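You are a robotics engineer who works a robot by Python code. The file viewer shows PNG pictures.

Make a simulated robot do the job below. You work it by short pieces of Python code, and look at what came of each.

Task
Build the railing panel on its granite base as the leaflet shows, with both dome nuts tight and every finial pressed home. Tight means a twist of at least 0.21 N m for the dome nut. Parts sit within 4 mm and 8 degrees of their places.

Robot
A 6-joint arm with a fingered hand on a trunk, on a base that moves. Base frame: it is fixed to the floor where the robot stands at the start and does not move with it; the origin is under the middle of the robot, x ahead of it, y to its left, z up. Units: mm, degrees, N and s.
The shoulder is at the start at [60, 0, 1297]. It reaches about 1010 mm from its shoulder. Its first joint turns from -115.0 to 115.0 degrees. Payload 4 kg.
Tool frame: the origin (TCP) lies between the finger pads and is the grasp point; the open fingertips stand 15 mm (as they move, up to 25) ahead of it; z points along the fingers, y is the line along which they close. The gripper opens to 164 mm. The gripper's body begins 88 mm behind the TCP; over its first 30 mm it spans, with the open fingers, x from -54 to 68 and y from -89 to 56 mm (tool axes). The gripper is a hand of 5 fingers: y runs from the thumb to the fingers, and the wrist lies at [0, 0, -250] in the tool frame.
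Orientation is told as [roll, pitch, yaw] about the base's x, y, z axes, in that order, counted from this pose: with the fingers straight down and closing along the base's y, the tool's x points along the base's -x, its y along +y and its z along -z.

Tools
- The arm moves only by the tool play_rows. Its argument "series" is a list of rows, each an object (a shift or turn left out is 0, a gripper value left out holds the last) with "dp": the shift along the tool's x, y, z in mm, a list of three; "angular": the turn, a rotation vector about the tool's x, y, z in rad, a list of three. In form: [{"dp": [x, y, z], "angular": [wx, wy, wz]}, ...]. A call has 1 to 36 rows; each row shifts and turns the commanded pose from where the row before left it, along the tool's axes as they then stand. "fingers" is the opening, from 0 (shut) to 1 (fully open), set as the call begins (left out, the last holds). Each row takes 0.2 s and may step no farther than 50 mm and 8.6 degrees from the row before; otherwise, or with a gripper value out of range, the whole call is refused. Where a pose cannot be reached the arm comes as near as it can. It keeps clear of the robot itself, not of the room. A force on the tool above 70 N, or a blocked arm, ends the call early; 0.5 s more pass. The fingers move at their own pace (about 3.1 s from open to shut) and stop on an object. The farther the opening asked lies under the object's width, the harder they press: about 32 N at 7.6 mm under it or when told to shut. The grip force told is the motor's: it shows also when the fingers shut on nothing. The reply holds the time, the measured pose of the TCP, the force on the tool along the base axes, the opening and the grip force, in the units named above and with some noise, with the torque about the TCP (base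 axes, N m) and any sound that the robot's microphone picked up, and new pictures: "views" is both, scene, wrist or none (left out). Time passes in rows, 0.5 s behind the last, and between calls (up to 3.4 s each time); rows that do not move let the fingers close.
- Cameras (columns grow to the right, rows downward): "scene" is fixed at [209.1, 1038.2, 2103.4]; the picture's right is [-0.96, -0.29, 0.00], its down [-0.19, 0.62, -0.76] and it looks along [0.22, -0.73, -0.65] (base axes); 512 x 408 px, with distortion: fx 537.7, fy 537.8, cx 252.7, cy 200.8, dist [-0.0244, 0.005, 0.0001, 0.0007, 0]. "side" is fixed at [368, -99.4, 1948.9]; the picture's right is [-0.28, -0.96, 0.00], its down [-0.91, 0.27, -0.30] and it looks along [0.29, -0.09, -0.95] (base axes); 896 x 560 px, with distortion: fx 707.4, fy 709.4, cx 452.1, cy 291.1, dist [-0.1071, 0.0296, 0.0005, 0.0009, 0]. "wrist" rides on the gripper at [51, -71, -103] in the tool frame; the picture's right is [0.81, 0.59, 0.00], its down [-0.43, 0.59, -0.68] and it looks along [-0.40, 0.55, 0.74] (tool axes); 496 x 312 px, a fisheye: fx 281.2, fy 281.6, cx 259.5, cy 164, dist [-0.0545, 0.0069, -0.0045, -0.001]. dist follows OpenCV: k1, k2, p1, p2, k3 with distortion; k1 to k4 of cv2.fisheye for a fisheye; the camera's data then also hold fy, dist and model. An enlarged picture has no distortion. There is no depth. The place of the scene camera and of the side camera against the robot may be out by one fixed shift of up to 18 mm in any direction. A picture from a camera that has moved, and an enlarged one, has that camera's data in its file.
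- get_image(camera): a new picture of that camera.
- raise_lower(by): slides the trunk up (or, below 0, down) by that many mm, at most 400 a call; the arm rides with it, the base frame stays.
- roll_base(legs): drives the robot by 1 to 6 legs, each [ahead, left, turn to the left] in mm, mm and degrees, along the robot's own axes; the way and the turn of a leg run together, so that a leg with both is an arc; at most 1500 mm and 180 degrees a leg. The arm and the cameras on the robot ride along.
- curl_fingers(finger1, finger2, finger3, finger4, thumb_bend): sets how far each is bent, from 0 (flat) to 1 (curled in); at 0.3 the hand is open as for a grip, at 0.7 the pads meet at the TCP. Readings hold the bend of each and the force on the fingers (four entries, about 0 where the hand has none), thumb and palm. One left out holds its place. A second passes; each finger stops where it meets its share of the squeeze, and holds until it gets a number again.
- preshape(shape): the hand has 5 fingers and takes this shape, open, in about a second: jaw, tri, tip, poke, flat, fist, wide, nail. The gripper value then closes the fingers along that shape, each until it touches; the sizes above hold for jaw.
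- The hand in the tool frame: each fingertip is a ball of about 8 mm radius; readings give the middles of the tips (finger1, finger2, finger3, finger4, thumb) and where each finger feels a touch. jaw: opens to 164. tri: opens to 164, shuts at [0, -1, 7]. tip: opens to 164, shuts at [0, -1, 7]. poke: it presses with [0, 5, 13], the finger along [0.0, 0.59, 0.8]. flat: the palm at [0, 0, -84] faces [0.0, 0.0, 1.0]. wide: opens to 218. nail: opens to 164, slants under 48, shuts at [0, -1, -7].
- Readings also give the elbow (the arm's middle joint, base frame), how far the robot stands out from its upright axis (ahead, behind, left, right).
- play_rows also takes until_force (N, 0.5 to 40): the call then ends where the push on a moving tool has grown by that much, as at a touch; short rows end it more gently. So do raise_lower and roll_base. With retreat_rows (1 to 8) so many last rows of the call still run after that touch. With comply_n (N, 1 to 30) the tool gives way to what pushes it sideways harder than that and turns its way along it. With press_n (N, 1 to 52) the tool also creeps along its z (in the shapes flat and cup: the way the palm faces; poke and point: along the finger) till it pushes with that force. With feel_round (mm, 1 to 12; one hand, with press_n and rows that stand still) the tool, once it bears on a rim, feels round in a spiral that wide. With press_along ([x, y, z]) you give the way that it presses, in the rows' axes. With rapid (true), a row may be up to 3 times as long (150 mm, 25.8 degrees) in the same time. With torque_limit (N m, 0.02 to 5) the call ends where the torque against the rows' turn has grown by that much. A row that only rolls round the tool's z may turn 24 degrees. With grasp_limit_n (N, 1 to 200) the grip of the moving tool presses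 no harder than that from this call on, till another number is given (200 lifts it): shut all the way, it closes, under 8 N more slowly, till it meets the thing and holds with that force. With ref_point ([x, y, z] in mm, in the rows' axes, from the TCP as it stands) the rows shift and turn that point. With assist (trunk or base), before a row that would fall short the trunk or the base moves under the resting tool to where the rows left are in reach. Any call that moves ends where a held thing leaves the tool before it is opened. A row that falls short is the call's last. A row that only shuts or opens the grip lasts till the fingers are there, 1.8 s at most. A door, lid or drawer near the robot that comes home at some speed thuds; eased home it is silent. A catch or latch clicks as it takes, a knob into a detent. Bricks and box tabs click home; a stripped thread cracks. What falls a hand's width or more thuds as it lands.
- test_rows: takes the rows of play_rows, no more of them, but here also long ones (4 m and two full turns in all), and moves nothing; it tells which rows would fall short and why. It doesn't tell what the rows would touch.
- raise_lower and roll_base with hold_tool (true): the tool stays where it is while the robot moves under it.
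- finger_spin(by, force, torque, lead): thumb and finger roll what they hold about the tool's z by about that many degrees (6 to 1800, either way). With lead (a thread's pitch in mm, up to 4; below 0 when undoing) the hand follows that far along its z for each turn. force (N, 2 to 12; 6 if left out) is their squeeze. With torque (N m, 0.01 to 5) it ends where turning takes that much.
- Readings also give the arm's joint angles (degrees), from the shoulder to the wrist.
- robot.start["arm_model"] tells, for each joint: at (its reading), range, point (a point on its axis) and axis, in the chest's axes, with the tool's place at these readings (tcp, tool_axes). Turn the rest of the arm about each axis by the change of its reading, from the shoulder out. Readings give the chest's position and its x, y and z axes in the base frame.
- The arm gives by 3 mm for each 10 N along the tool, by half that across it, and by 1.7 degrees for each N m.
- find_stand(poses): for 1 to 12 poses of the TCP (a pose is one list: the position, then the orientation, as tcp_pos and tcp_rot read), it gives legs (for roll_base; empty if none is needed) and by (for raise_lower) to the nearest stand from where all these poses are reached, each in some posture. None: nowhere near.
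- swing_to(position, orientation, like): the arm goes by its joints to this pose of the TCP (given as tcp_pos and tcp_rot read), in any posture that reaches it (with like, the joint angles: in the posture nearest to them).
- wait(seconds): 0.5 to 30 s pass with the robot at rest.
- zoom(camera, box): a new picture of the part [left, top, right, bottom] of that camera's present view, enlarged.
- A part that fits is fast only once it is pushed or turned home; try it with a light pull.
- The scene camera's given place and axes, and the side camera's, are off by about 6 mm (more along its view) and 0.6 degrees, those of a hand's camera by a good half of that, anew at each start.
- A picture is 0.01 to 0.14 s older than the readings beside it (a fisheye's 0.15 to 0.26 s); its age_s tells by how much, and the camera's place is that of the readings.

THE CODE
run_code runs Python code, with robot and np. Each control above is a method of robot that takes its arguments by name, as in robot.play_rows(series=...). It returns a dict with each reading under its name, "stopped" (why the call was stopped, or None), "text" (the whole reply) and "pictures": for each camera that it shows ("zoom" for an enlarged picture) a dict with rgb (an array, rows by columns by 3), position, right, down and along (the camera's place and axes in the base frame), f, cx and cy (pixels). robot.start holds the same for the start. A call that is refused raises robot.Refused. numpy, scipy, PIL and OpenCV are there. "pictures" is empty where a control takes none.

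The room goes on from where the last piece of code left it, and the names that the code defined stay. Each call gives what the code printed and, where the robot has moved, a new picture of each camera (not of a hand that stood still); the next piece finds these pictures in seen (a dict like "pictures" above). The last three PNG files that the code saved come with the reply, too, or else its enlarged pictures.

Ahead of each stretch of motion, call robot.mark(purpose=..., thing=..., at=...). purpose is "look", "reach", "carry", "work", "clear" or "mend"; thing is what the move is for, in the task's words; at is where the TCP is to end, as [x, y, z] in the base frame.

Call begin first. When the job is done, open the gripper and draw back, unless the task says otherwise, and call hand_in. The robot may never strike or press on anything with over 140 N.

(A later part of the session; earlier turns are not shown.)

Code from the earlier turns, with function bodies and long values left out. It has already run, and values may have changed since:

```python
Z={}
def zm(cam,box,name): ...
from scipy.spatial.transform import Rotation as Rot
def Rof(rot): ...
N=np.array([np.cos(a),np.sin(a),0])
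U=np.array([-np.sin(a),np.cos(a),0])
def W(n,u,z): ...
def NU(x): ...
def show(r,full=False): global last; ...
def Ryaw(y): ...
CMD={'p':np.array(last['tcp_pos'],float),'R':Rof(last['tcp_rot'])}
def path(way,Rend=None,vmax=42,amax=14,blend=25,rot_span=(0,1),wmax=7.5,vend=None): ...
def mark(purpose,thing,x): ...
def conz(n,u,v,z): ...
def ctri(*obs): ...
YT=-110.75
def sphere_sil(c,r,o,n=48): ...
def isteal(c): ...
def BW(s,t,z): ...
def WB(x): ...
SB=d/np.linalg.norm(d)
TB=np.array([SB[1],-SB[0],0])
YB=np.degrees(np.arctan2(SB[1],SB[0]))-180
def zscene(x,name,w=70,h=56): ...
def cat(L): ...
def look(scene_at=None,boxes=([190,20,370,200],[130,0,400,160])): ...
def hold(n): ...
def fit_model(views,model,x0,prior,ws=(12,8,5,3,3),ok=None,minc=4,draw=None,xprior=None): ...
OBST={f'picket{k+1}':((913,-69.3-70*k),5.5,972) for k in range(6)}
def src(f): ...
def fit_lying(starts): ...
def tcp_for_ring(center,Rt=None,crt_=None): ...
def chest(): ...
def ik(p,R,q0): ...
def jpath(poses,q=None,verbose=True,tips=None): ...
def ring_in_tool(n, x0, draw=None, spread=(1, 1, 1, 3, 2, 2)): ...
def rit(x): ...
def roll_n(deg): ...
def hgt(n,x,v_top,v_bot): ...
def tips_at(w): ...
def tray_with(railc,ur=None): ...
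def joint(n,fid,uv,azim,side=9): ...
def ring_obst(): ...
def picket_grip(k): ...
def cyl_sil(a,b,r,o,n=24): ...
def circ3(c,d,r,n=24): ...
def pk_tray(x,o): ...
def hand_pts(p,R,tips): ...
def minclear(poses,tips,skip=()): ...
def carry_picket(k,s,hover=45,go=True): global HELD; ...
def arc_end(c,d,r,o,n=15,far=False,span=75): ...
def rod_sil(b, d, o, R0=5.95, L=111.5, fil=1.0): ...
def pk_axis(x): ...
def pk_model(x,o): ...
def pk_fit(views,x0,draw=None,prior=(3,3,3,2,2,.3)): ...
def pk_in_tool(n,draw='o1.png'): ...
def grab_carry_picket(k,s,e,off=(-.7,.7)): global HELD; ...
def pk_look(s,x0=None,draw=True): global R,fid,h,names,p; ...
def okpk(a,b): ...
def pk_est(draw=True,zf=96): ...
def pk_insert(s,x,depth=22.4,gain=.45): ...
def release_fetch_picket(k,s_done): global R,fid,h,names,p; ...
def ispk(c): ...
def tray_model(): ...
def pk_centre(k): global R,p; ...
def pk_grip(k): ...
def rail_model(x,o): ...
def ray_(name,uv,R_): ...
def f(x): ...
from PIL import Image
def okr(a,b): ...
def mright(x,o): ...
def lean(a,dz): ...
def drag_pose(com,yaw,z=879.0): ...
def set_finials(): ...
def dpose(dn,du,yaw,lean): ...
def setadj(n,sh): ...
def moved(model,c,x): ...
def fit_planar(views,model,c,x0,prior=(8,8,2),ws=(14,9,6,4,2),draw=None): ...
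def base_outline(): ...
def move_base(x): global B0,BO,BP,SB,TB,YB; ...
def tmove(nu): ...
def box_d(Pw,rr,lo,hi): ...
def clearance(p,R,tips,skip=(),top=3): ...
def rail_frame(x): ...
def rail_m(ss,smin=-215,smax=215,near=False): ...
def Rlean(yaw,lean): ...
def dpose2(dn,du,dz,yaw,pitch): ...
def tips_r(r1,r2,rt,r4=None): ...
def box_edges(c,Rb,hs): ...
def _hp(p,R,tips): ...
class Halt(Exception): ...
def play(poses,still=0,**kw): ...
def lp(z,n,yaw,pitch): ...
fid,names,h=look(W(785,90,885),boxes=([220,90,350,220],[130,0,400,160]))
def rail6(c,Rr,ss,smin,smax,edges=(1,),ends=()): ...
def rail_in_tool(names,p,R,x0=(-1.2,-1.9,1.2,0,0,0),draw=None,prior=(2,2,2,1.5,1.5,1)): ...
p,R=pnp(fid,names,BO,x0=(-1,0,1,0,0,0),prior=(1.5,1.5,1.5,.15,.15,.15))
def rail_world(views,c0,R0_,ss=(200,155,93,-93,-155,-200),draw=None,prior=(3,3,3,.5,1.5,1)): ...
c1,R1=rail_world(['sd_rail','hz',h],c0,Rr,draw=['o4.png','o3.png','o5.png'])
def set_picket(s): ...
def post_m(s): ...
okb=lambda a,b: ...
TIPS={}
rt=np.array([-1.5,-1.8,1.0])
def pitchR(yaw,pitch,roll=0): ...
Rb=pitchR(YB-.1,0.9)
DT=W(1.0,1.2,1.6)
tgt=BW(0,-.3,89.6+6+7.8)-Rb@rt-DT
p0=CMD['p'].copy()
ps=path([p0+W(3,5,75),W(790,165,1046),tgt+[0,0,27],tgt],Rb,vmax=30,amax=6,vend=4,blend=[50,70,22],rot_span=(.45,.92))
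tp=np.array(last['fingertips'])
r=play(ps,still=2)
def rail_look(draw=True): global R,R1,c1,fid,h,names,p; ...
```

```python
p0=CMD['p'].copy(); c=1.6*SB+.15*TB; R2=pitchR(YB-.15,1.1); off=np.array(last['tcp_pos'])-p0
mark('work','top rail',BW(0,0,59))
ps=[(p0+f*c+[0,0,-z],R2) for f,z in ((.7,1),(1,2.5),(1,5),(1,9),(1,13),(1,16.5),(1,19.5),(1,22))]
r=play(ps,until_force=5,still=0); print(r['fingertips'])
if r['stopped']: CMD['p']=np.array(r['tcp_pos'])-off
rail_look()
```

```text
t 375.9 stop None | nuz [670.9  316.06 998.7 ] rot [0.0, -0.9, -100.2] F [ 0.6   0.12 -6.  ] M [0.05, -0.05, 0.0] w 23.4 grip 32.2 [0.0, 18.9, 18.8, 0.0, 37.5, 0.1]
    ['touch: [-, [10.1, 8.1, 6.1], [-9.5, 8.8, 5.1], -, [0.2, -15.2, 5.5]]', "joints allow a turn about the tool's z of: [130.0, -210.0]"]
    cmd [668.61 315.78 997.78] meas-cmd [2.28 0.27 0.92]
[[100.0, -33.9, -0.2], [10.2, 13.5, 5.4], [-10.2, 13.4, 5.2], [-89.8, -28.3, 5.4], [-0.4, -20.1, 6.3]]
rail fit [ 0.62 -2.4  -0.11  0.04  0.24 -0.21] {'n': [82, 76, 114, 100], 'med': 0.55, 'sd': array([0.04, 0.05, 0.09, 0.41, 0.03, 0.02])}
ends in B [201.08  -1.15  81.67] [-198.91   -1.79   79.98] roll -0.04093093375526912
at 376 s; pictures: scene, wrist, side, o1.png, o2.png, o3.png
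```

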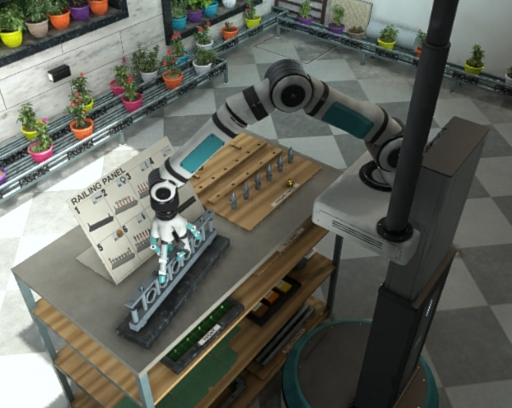

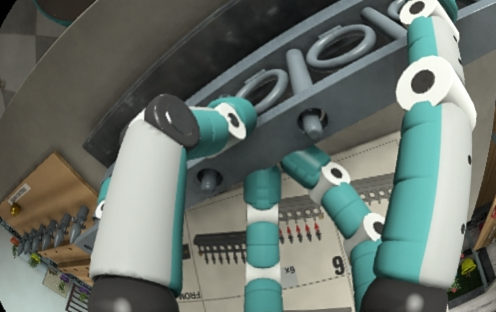

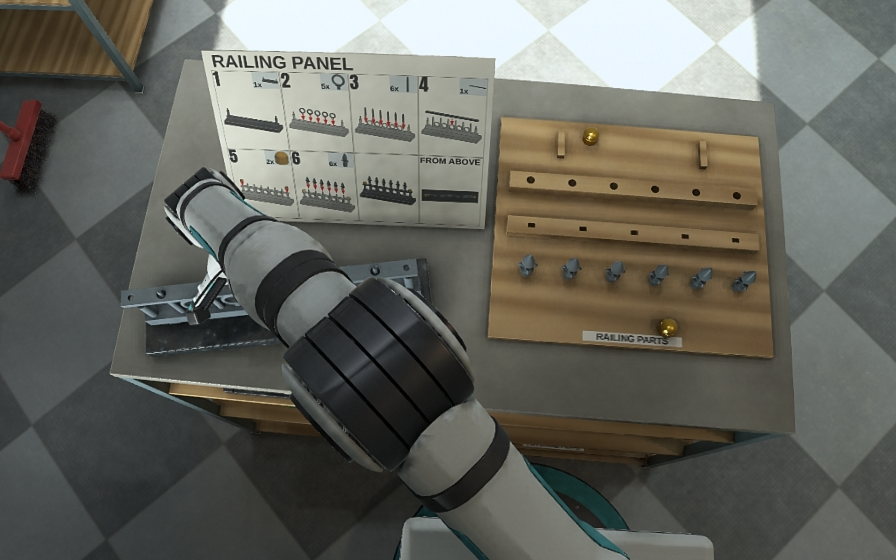

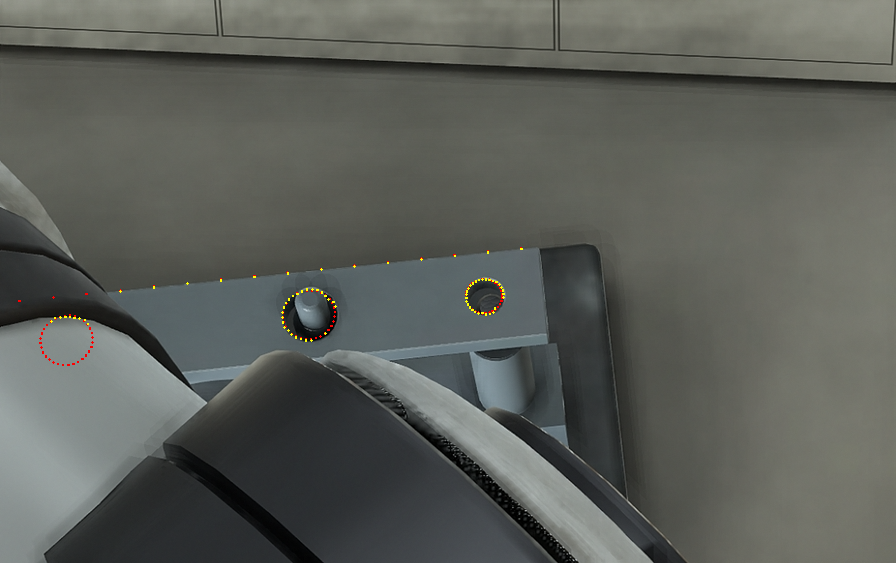

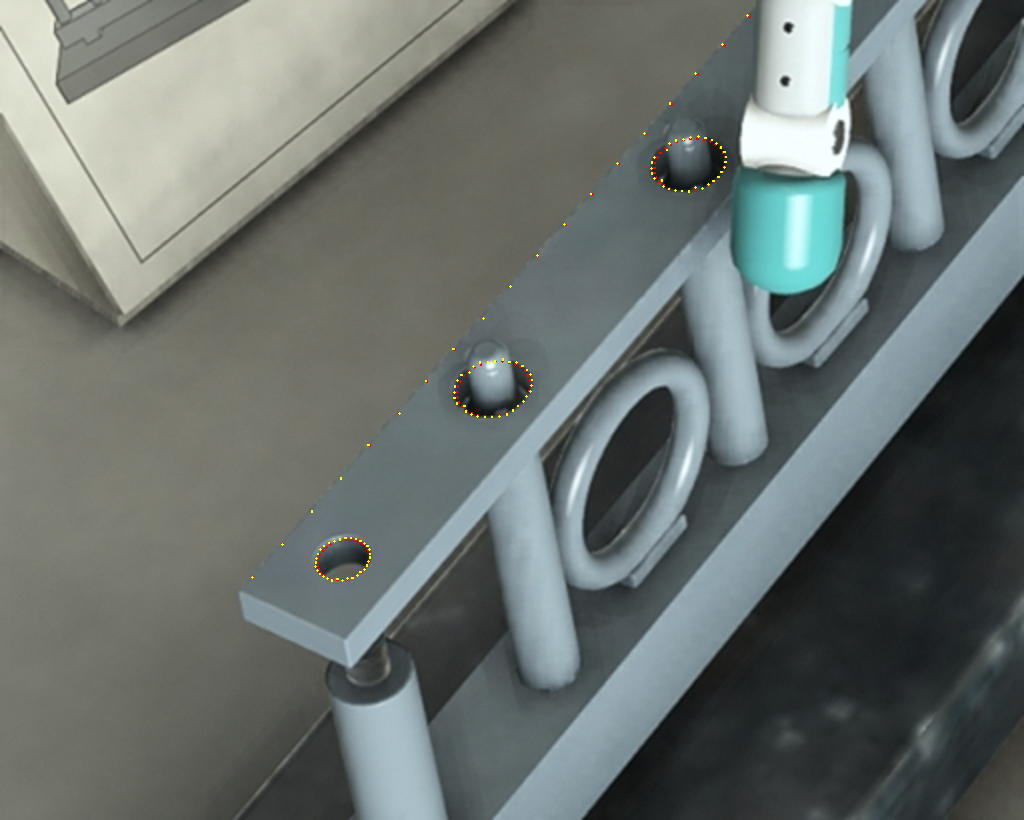

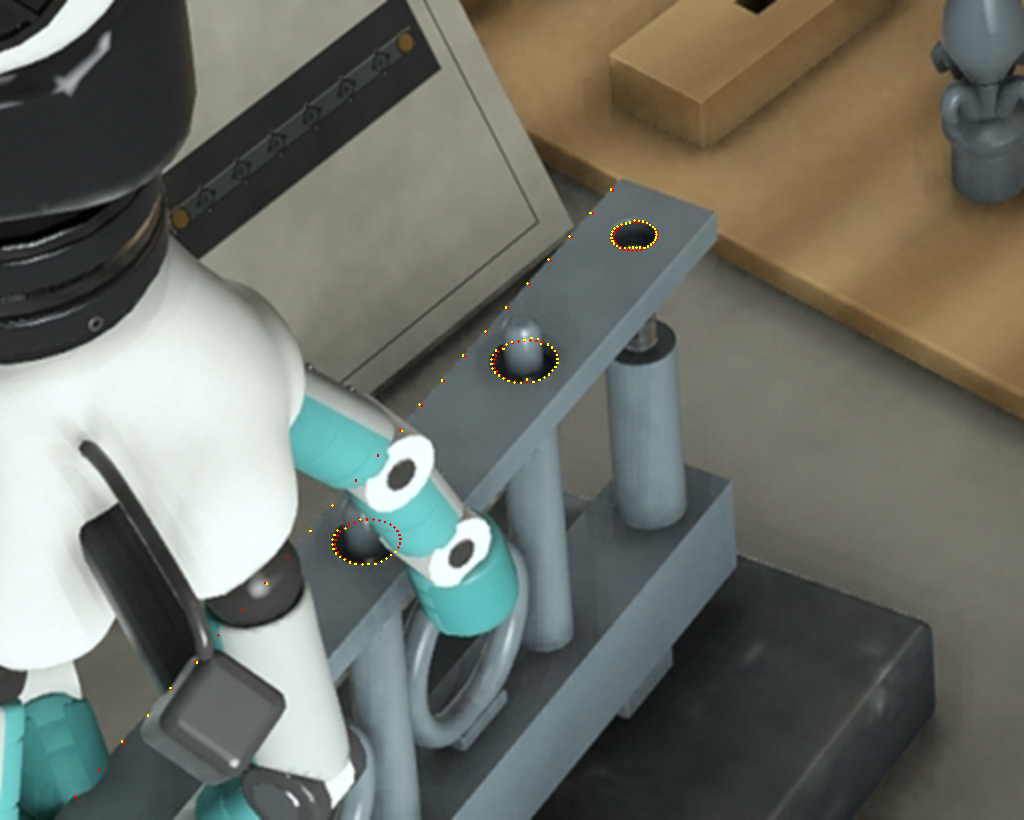

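```python
p0=CMD['p'].copy(); c=-1.3*SB+1.6*TB; R2=pitchR(YB-.33,1.2); off=np.array(last['tcp_pos'])-p0; z0=last['tcp_pos'][2]
ps=[(p0+f*c+[0,0,-z],R2) for f,z in ((.7,.6),(1,1.5),(1,3.2),(1,5.5),(1,8.5),(1,12.5),(1,16.5),(1,20),(1,22.5),(1,24.5),(1,26.3))]
r=play(ps,until_force=7.5); print('down',z0-r['tcp_pos'][2],r['fingertips'])
if r['stopped']: CMD['p']=np.array(r['tcp_pos'])-off
rail_look()
```

```text
t 378.3 stop None | nuz [672.61 314.35 974.7 ] rot [0.2, -1.4, -100.1] F [-0.3  -0.33 -3.8 ] M [0.0, -0.05, 0.01] w 23.3 grip 32.1 [0.0, 18.7, 18.6, 0.0, 37.0, 0.1]
    ['touch: [-, [10.3, 9.5, 7.0], [-9.9, 9.5, 5.7], -, [0.0, -15.1, 6.5]]', "joints allow a turn about the tool's z of: [130.0, -210.0]"]
    cmd [670.43 314.8  971.48] meas-cmd [ 2.18 -0.45  3.22]
down 24.0 [[100.0, -33.9, -0.2], [10.1, 12.6, 5.9], [-10.2, 13.4, 5.2], [-89.8, -28.3, 5.4], [-0.4, -20.1, 6.3]]
rail fit [ 0.4  -1.97  0.52 -0.1   0.56 -0.19] {'n': [86, 52, 99, 88], 'med': 0.57, 'sd': array([0.04, 0.05, 0.1 , 0.43, 0.03, 0.02])}
ends in B [198.85   0.35  56.38] [-201.15    0.32   56.  ] roll 0.29483352758314785
at 378 s; pictures: scene, wrist, side, o1.png, o2.png, o3.png
```

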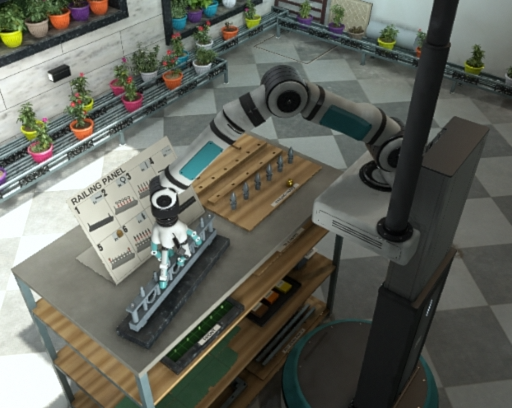

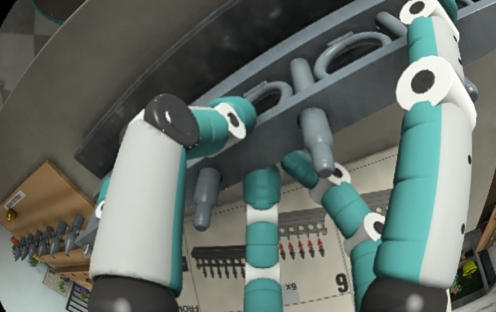

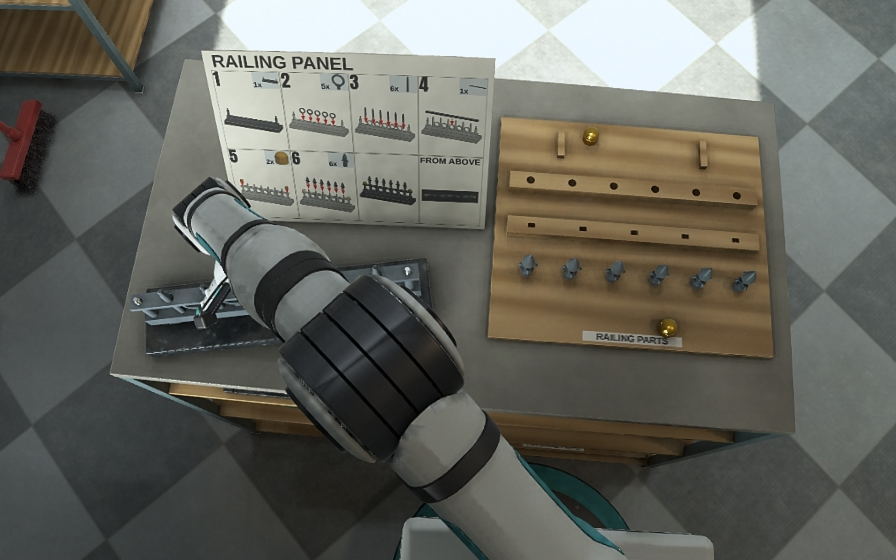

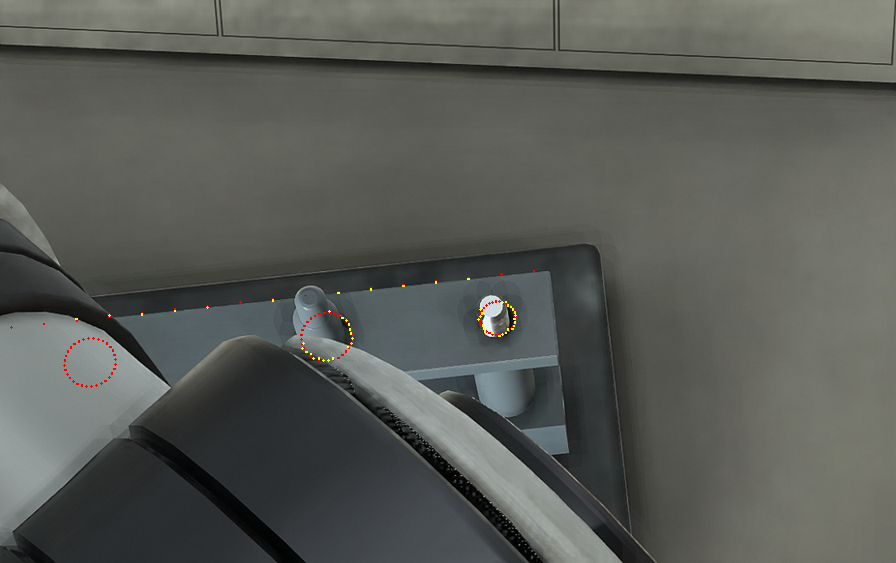

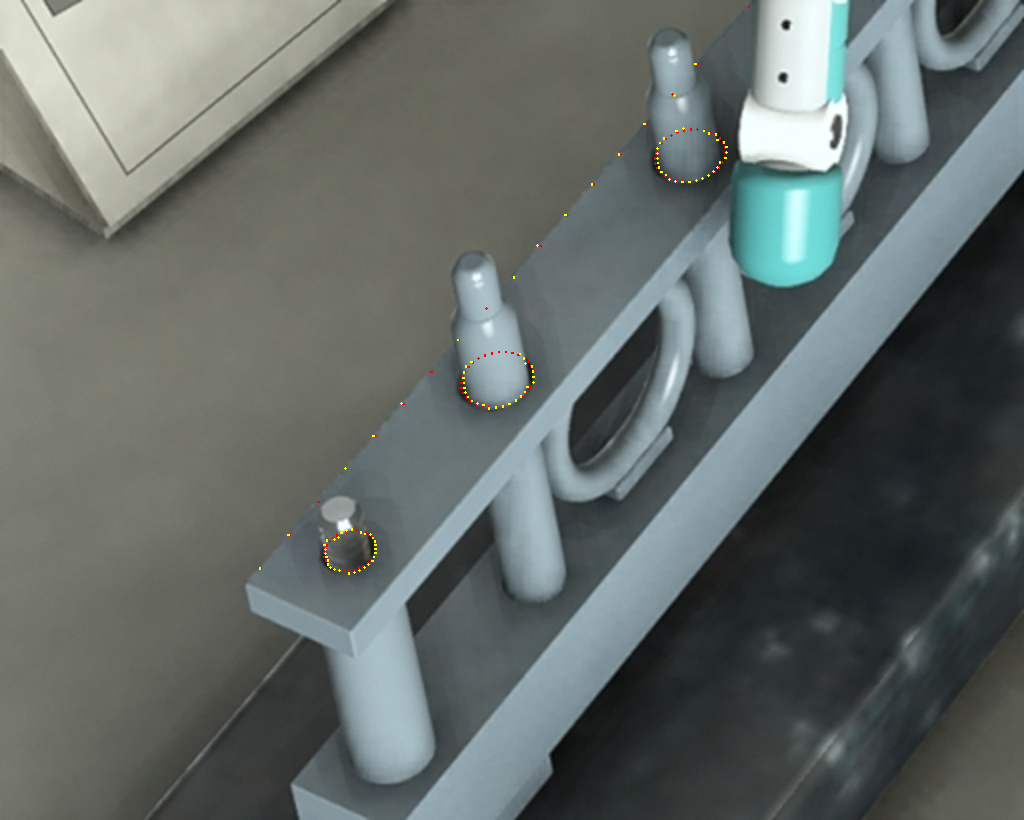

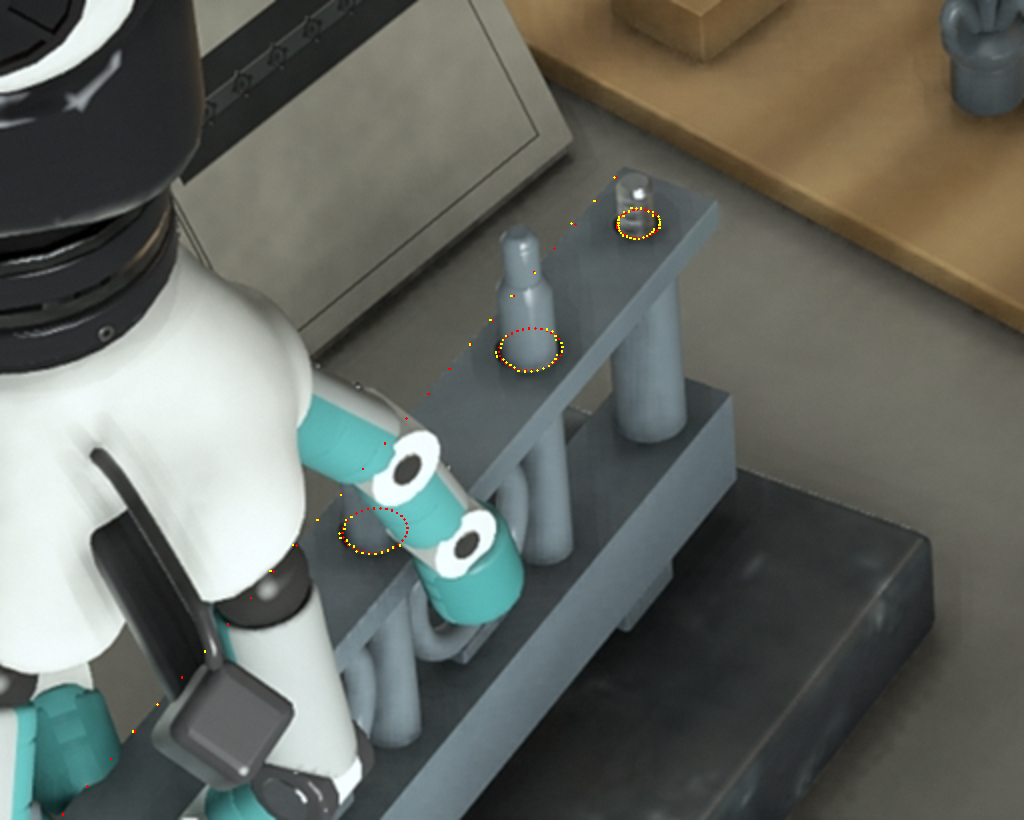

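```python
p0=CMD['p'].copy(); off=np.array(last['tcp_pos'])-p0; z0=last['tcp_pos'][2]
r=play([(p0+[0,0,-z],CMD['R']) for z in (1.2,2.4,3.4)],until_force=8,still=2); print('down',z0-r['tcp_pos'][2])
if r['stopped']: CMD['p']=np.array(r['tcp_pos'])-off
rail_look(draw=False)
zm('side',[645,310,695,345],'nN_d'); zm('side',[566,118,616,153],'nF_d')
zscene(W(677,-291,872),'nN_s',w=22,h=18); zscene(W(1013,-167,872),'nF_s',w=22,h=18)
for n in ('nN_d','nF_d'): setadj(n,(.38,.67))
for n in ('nN_s','nF_s'): setadj(n,(.38,0))
def montage(ns,out,hgt_=420):
    ims=[Image.fromarray(Z[n]['rgb']) for n in ns]; ims=[i.resize((int(i.width*hgt_/i.height),hgt_),Image.LANCZOS) for i in ims]
    M=Image.new('RGB',(sum(i.width for i in ims),hgt_)); x=0
    for i in ims: M.paste(i,(x,0)); x+=i.width
    M.save(out)
zscene(BW(200,0,60),'stud',w=14,h=12)
montage(['nN_d','nN_s'],'o1.png',563); montage(['nF_d','nF_s'],'o2.png',563); montage(['stud'],'o3.png',600)
```

```text
t 379.5 stop stopped in row 3: the force on the tool changed by as much as was asked; the commanded pose now lies on the row's line, as far along as the tool got | nuz [672.63 314.57 974.5 ] rot [0.1, -1.4, -100.1] F [-0.44 -0.81 -2.3 ] M [0.03, -0.03, 0.02] w 23.0 grip 32.0 [0.0, 18.3, 18.2, 0.0, 37.8, 0.1]
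    ['touch: [-, [9.9, 7.7, 6.3], [-9.9, 8.2, 6.2], -, [-0.5, -14.6, 6.3]]', "joints allow a turn about the tool's z of: [130.0, -210.0]", "stopped in row 3: the force on the tool changed by as much as was asked; the commanded pose now lies on the row's line, as far along as the tool got"]
    cmd [672.63 314.57 974.5 ] meas-cmd [0. 0. 0.]
down 0.20000000000004547
rail fit [ 0.3  -2.05  0.27 -0.19  0.5  -0.2 ] {'n': [80, 52, 95, 90], 'med': 0.56, 'sd': array([0.04, 0.05, 0.1 , 0.43, 0.03, 0.02])}
ends in B [198.97   0.31  56.24] [-201.03    0.33   56.26] roll 0.2896588374279339
at 379 s; pictures: scene, wrist, side, o1.png, o2.png, o3.png
```

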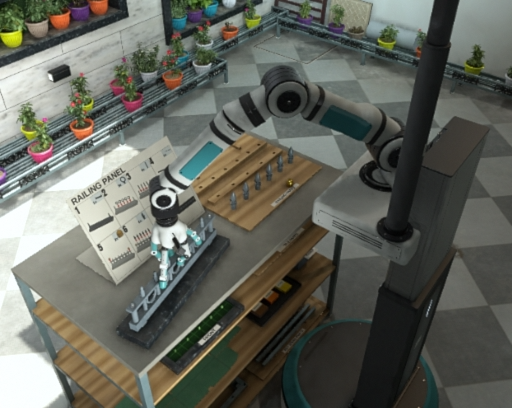

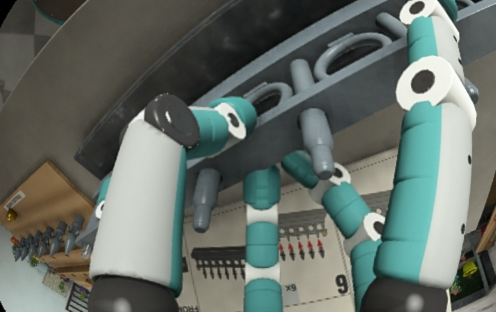

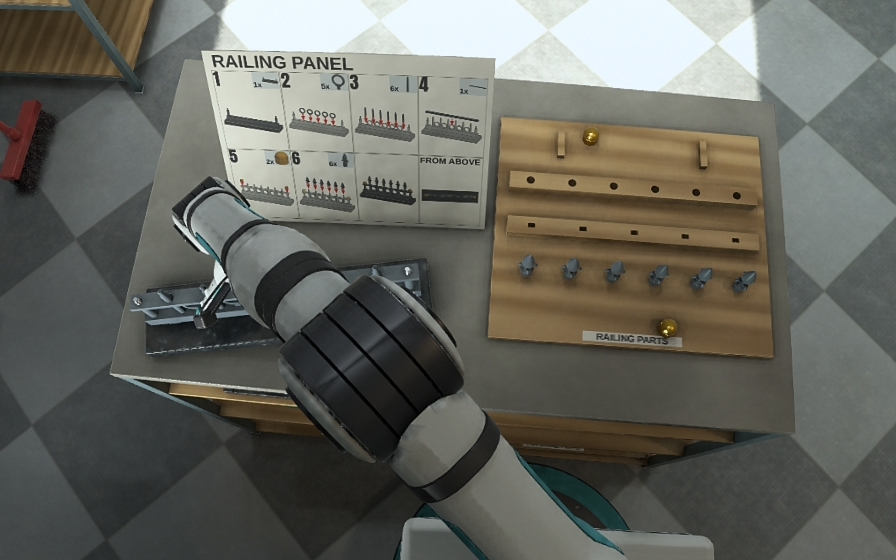

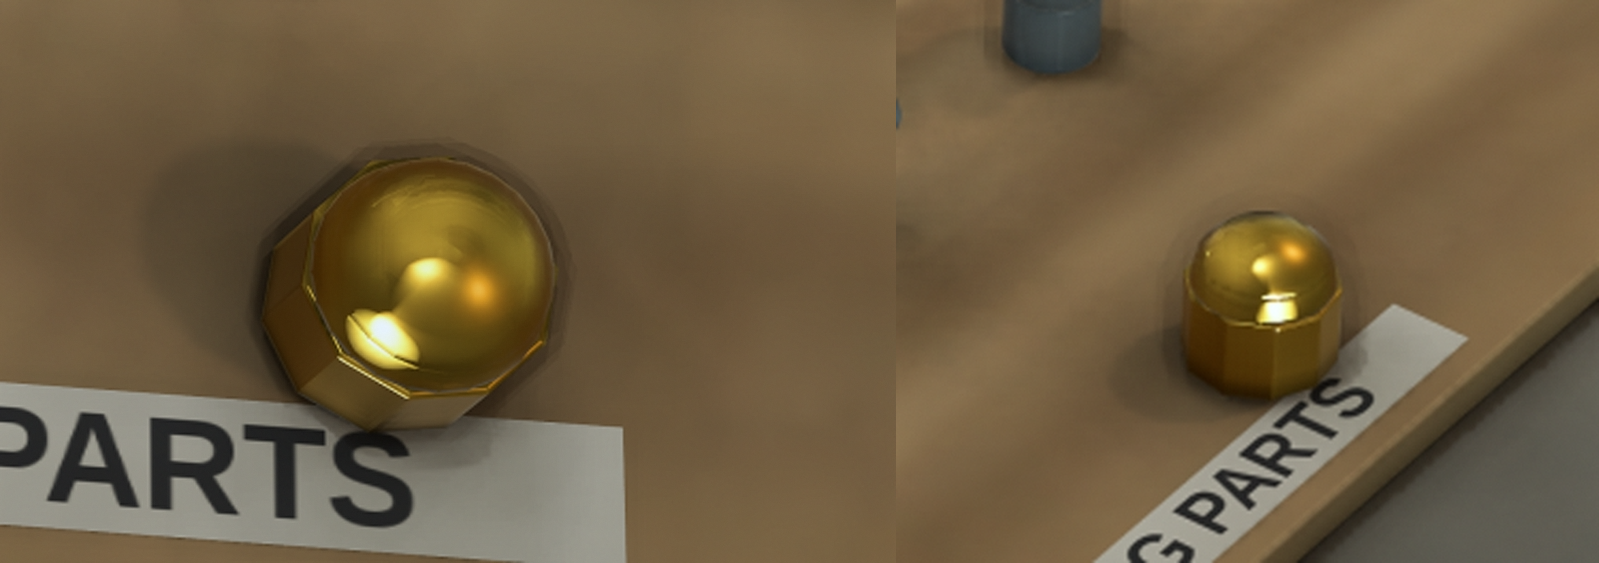

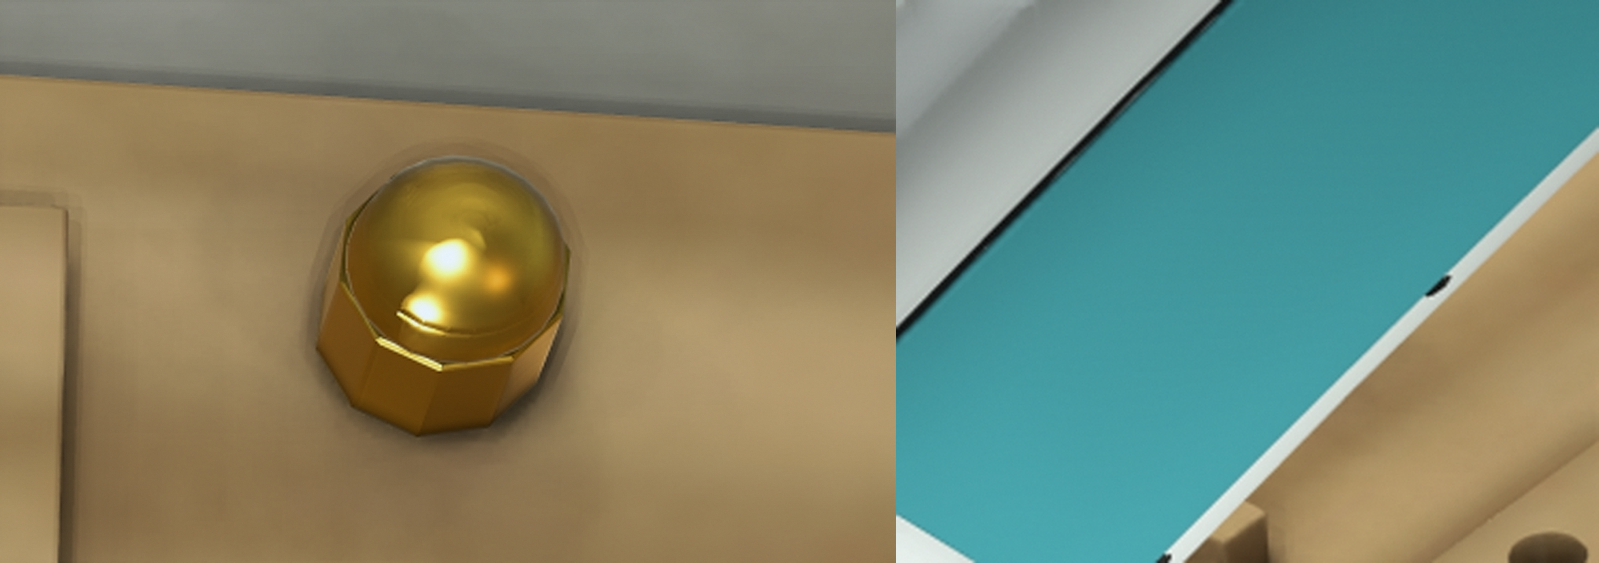

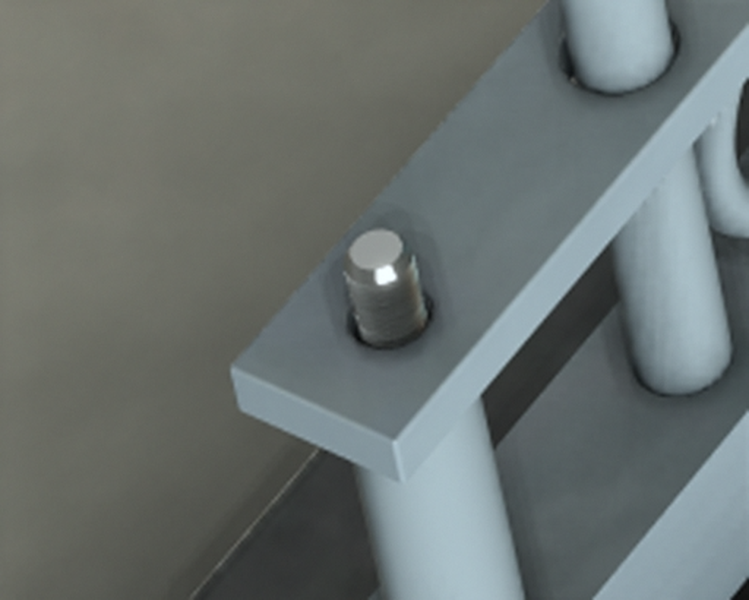

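```python
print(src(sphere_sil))
def nut_sil(c,Rn_,o,phi,rn=13,hp=15,rd=12.2,hc=15,top_edges=False):
    """c: middle of the nut's foot, Rn_: axes with z up"""
    ol=Rn_.T@(o-c); a=np.radians(phi)+np.arange(11)*np.pi/5; V=np.c_[rn*np.cos(a),rn*np.sin(a),np.zeros(11)]; am=(a[:-1]+a[1:])/2; Fn=np.c_[np.cos(am),np.sin(am),np.zeros(10)]
    P=[];Nn=[];W_=[]
    vis=((ol-(V[:-1]+V[1:])/2)*Fn).sum(1)>0
    az0=np.arctan2(ol[1],ol[0])
    def poly(t): 
        rel=(t-np.radians(phi))%(np.pi/5)-np.pi/10; return rn*np.cos(np.pi/10)/np.cos(rel)
    for t in az0+np.radians(np.linspace(-68,68,24)):
        rr=poly(t); e=np.array([np.cos(t),np.sin(t),0]); q=rr*e+[0,0,.2]; v=(ol-q)/np.linalg.norm(ol-q); n_=e*v[2]-np.array([0,0,1.])*(v@e); P.append(q); Nn.append(n_/np.linalg.norm(n_))
    D=np.hypot(ol[0],ol[1])
    for sg in (1,-1):
        ang=np.arctan2(V[:10,1]-ol[1],V[:10,0]-ol[0]); rel=(ang-(az0+np.pi)+np.pi)%(2*np.pi)-np.pi; j=np.argmax(-sg*rel); w=sg*np.array([-np.sin(az0),np.cos(az0),0])
        for z in np.linspace(1.5,hp-1.5,8): P.append(V[j]+[0,0,z]); Nn.append(w)
    cc=np.array([0,0,hc]); v=ol-cc; Dd=np.linalg.norm(v); v/=Dd; upv=np.array([0,0,1.])-v*v[2]; upv/=np.linalg.norm(upv); w=np.cross(v,upv); cs=rd/Dd; sn=np.sqrt(1-cs*cs)
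    for t in np.radians(np.linspace(-52,52,22)):
        e=cs*v+sn*(np.cos(t)*upv+np.sin(t)*w); P.append(cc+rd*e); Nn.append(e)
    return c+np.array(P)@Rn_.T,np.array(Nn)@Rn_.T
RT=np.array([N,U,[0,0,1.]]).T
def nut_m(x,o): return nut_sil(W(x[0],x[1],859.7),RT,o,x[2],*x[3:7])
best=None
for ph in (0,9,18,27):
    x,i=fit_model(['nN_d','nN_s'],nut_m,[676.8,-291,ph,13,15,12.2,15],[3,3,20,1,.01,1,2],ws=(24,16,10,6,4),ok=None,minc=3); sc=sum(i['n'])/(i['med']+.5); print(x,i['n'],i['med'])
    if best is None or sc>best[0]: best=(sc,x)
xN,i=fit_model(['nN_d','nN_s'],nut_m,best[1],[3,3,20,1,.01,1,2],ws=(6,4),draw=['o1.png','o2.png'],minc=3); print(xN,i)
print([NU(conz('nN_d',u,v,859.7)).round(1) for u,v in ((263,318),(297,390),(371,431),(451,427))])
print([NU(ctri(('nN_d',*a),('nN_s',*b))[0]).round(1) for a,b in (((408,396),((1273-896)*410/563,332*410/563)),((339,357),((1225-896)*410/563,325*410/563)))])
```

```text
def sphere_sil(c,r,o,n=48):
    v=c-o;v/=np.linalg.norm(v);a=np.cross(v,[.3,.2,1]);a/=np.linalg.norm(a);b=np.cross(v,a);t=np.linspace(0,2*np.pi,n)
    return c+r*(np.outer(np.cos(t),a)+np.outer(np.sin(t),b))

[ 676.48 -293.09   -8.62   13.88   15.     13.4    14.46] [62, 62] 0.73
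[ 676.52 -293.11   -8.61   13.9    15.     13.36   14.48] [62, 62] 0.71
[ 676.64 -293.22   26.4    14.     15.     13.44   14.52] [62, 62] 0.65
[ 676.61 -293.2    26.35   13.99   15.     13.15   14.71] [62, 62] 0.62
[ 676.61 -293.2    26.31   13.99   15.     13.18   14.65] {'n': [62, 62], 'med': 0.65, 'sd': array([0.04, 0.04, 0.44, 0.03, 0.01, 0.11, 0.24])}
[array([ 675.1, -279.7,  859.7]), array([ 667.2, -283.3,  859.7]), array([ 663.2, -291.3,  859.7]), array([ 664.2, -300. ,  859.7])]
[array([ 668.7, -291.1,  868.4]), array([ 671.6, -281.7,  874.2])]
at 379 s; pictures: o1.png, o2.png
```

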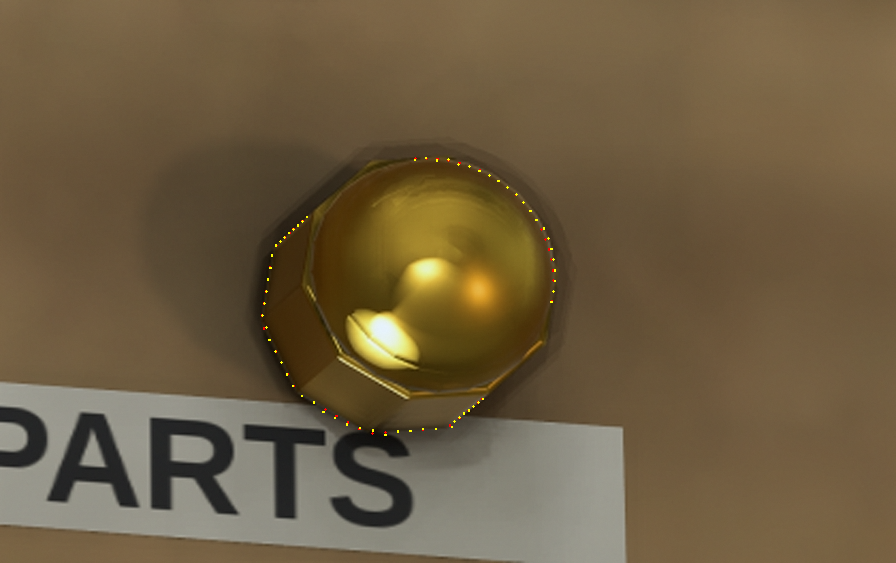

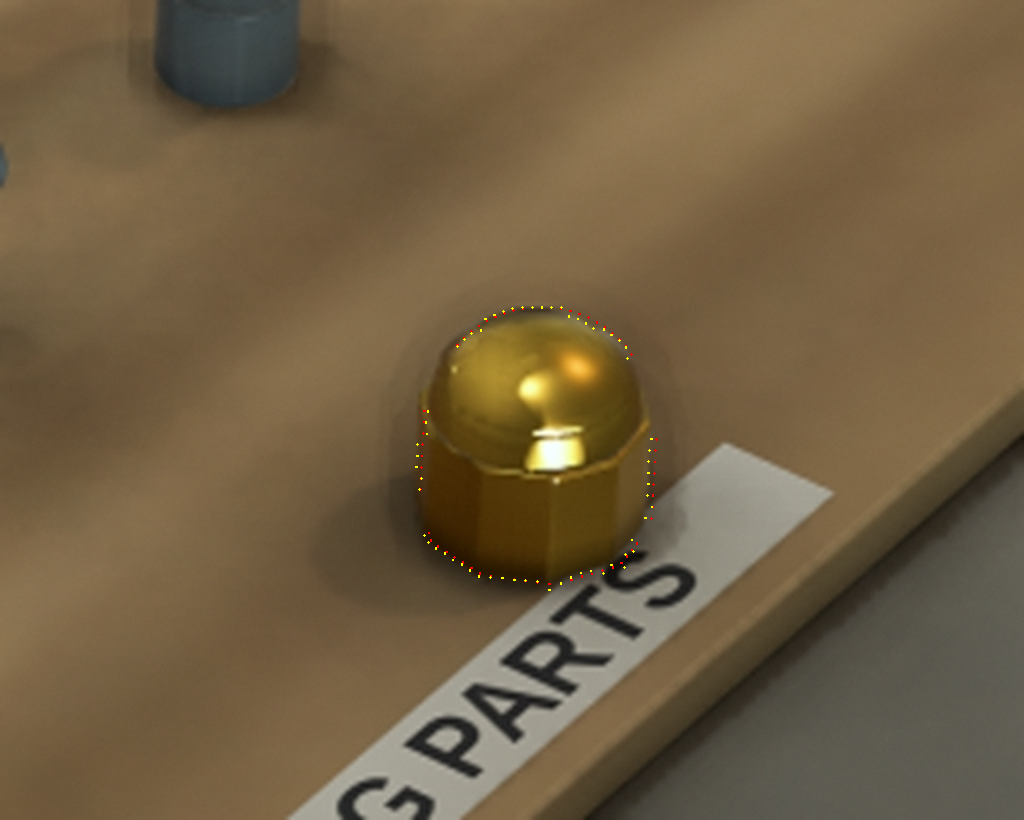

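```python
NUTP=(13.85,15.3,13.1,14.8)
best=None
for ph in (0,9,18,27):
    x,i=fit_model(['nF_d'],lambda x,o:nut_sil(W(x[0],x[1],859.7),RT,o,x[2],*NUTP),[*NU(conz('nF_d',447,290,868))[:2],ph],[3,3,20],ws=(24,16,10,6,4),ok=None,minc=3); sc=sum(i['n'])/(i['med']+.5)
    if best is None or sc>best[0]: best=(sc,x)
xF=best[1]; print('far nut',xF)
for nm_,q_,y_ in (('left stud',BW(200,0,74),YB),('left stud high',BW(200,0,115),YB),('right stud',BW(-200,0,74),YB-36),('finial 155',BW(155,0,150),YB),('far nut',W(xF[0],xF[1],876),YT)):
    q,e=ik(q_,Ryaw(y_),np.array(last['joint angles'])); print(nm_,q.round(0),round(e,1))
OBST.pop('nutN',None); OBST['nutF']=((xF[0],xF[1]),14,888)
p0=CMD['p'].copy(); mark('clear','top rail',p0+[0,0,65])
r=play(hold(1),fingers=0.25); print(r['fingertips'])
gN=W(xN[0],xN[1],876.2); YN=YT+8.3
DT=W(-1.0,0.5,1.2)
mark('reach','dome nut',gN)
ps=path([p0+[0,0,72],W(690,-60,1045),gN-DT+[0,0,70],gN-DT+[0,0,4]],Ryaw(YN),vmax=46,amax=12,vend=5,blend=[30,110,40],rot_span=(.1,.8))
mc=minclear(ps,tips_at(41)); print(len(ps),mc); assert mc[0]>4
r=play(ps,still=1)
fid,names,h=look(gN,boxes=([200,50,330,190],[130,0,400,160]))
```

```text
far nut [1011.3  -166.99   -5.22]
left stud [-60.  76.   0.  34.   0.  70.  49.] 0.0
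left stud high [-60.  72.   0.  35.   0.  72.  49.] 0.0
right stud [-30.  38.   0. 107.   0.  35.  55.] 0.0
finial 155 [-58.  60.   0.  53.   0.  67.  47.] 0.0
far nut [ 2. 97.  0. 12.  0. 70. -2.] 5.6
t 381.7 stop None | nuz [672.56 315.61 973.9 ] rot [0.2, -1.4, -100.1] F [ 0.11 -1.14 -0.8 ] M [0.02, -0.01, -0.03] w 40.4 grip 0.1 [0.1, 0.0, 0.1, 0.1, 0.0, 0.0]
    ['mean force: [-0.27, -0.17, -0.02]', "joints allow a turn about the tool's z of: [130.0, -210.0]"]
    cmd [670.45 315.03 971.28] meas-cmd [2.11 0.59 2.62]
[[112.8, -37.0, -10.9], [16.8, 22.9, 7.2], [-18.5, 23.4, 6.4], [-112.5, -37.2, -11.0], [0.2, -29.2, 6.7]]
23 (12.1, 'set93', 0)
t 387.3 stop None | nuz [ 678.23 -293.22  878.8 ] rot [0.4, 0.1, -102.4] F [-0.6  -0.12 -0.7 ] M [0.03, 0.02, -0.01] w 40.4 grip 0.2 [0.0, 0.0, 0.1, 0.0, 0.0, 0.0]
    ["joints allow a turn about the tool's z of: [200.0, -140.0]"]
    cmd [ 677.61 -293.7   879.  ] meas-cmd [ 0.62  0.48 -0.2 ]
at 387 s; pictures: scene, wrist, side, w111_0.png, w111_1.png, h111.png
```

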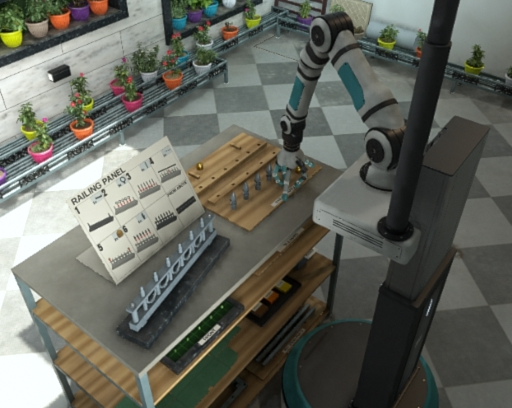

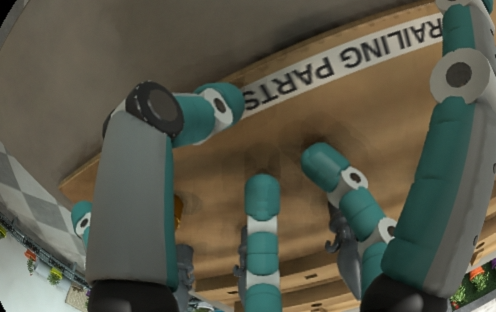

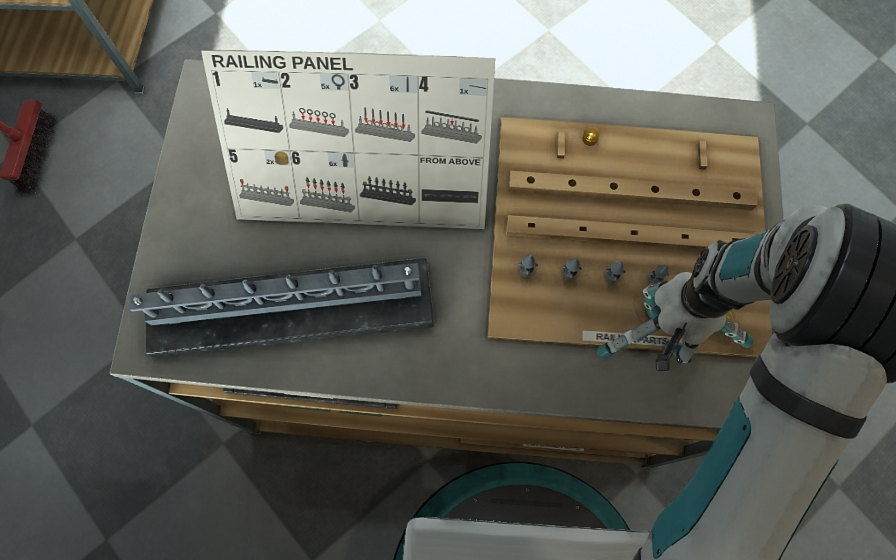

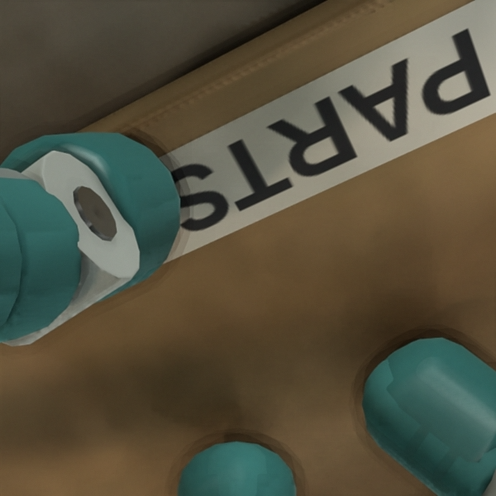

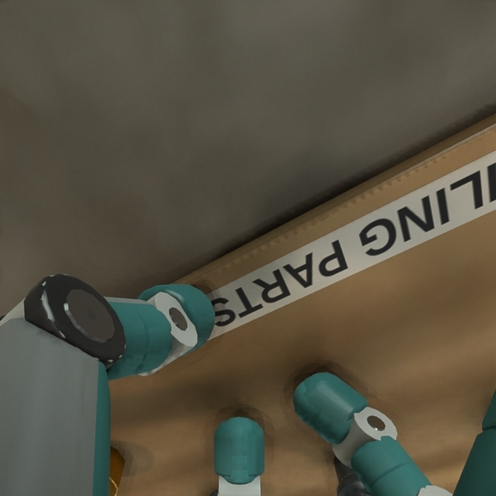

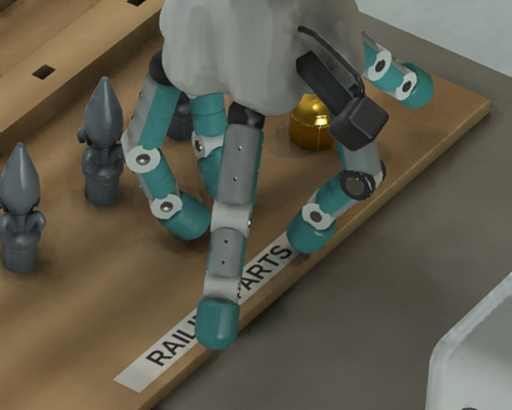

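```python
for a,b in ps[-10:]: print(NU(a+DT).round(1))
setadj(h,(.38,0)); print(NU(conz(h,312,128,868)))
zm('side',[705,295,755,330],'nN_d'); setadj('nN_d',(.38,.67))
q=NU(conz(h,312,128,868)); zscene(W(q[0],q[1],872),'nN_s',w=26,h=21); setadj('nN_s',(.38,0))
best=None
for ph in (0,9,18,27):
    x,i=fit_model(['nN_s'],lambda x,o:nut_sil(W(x[0],x[1],859.7),RT,o,x[2],*NUTP),[q[0],q[1],ph],[4,4,20],ws=(24,16,10,6,4),ok=lambda a,b:a[...,0]>1.8*a[...,2],minc=3); sc=sum(i['n'])/(i['med']+.5); print(x,i['n'],i['med'])
    if best is None or sc>best[0]: best=(sc,x)
xN2,i=fit_model(['nN_s'],lambda x,o:nut_sil(W(x[0],x[1],859.7),RT,o,x[2],*NUTP),best[1],[4,4,20],ws=(6,4),ok=lambda a,b:a[...,0]>1.8*a[...,2],minc=3,draw=['o1.png']); print(xN2)
zscene(W(760,-330,885),'hz',w=80,h=64); montage(['nN_d'],'o2.png',563)
```

```text
[ 683.7 -159.7 1003.3]
[ 681.7 -198.   987. ]
[ 679.9 -231.9  972.5]
[ 678.3 -261.3  959.7]
[ 677.2 -282.2  942.6]
[ 676.7 -291.5  922.3]
[ 676.6 -293.2  904.6]
[ 676.6 -293.2  891.7]
[ 676.6 -293.2  883.6]
[ 676.6 -293.2  880.2]
[ 698.88 -378.29  868.  ]
[ 699.7  -382.58   25.08] [33] 0.42
[ 699.96 -382.44   10.32] [31] 0.43
[ 699.96 -382.44   10.37] [31] 0.42
[ 699.69 -382.59  -10.28] [33] 0.33
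[ 699.7  -382.6   -10.63]
at 387 s; pictures: o1.png, hz.png, o2.png
```

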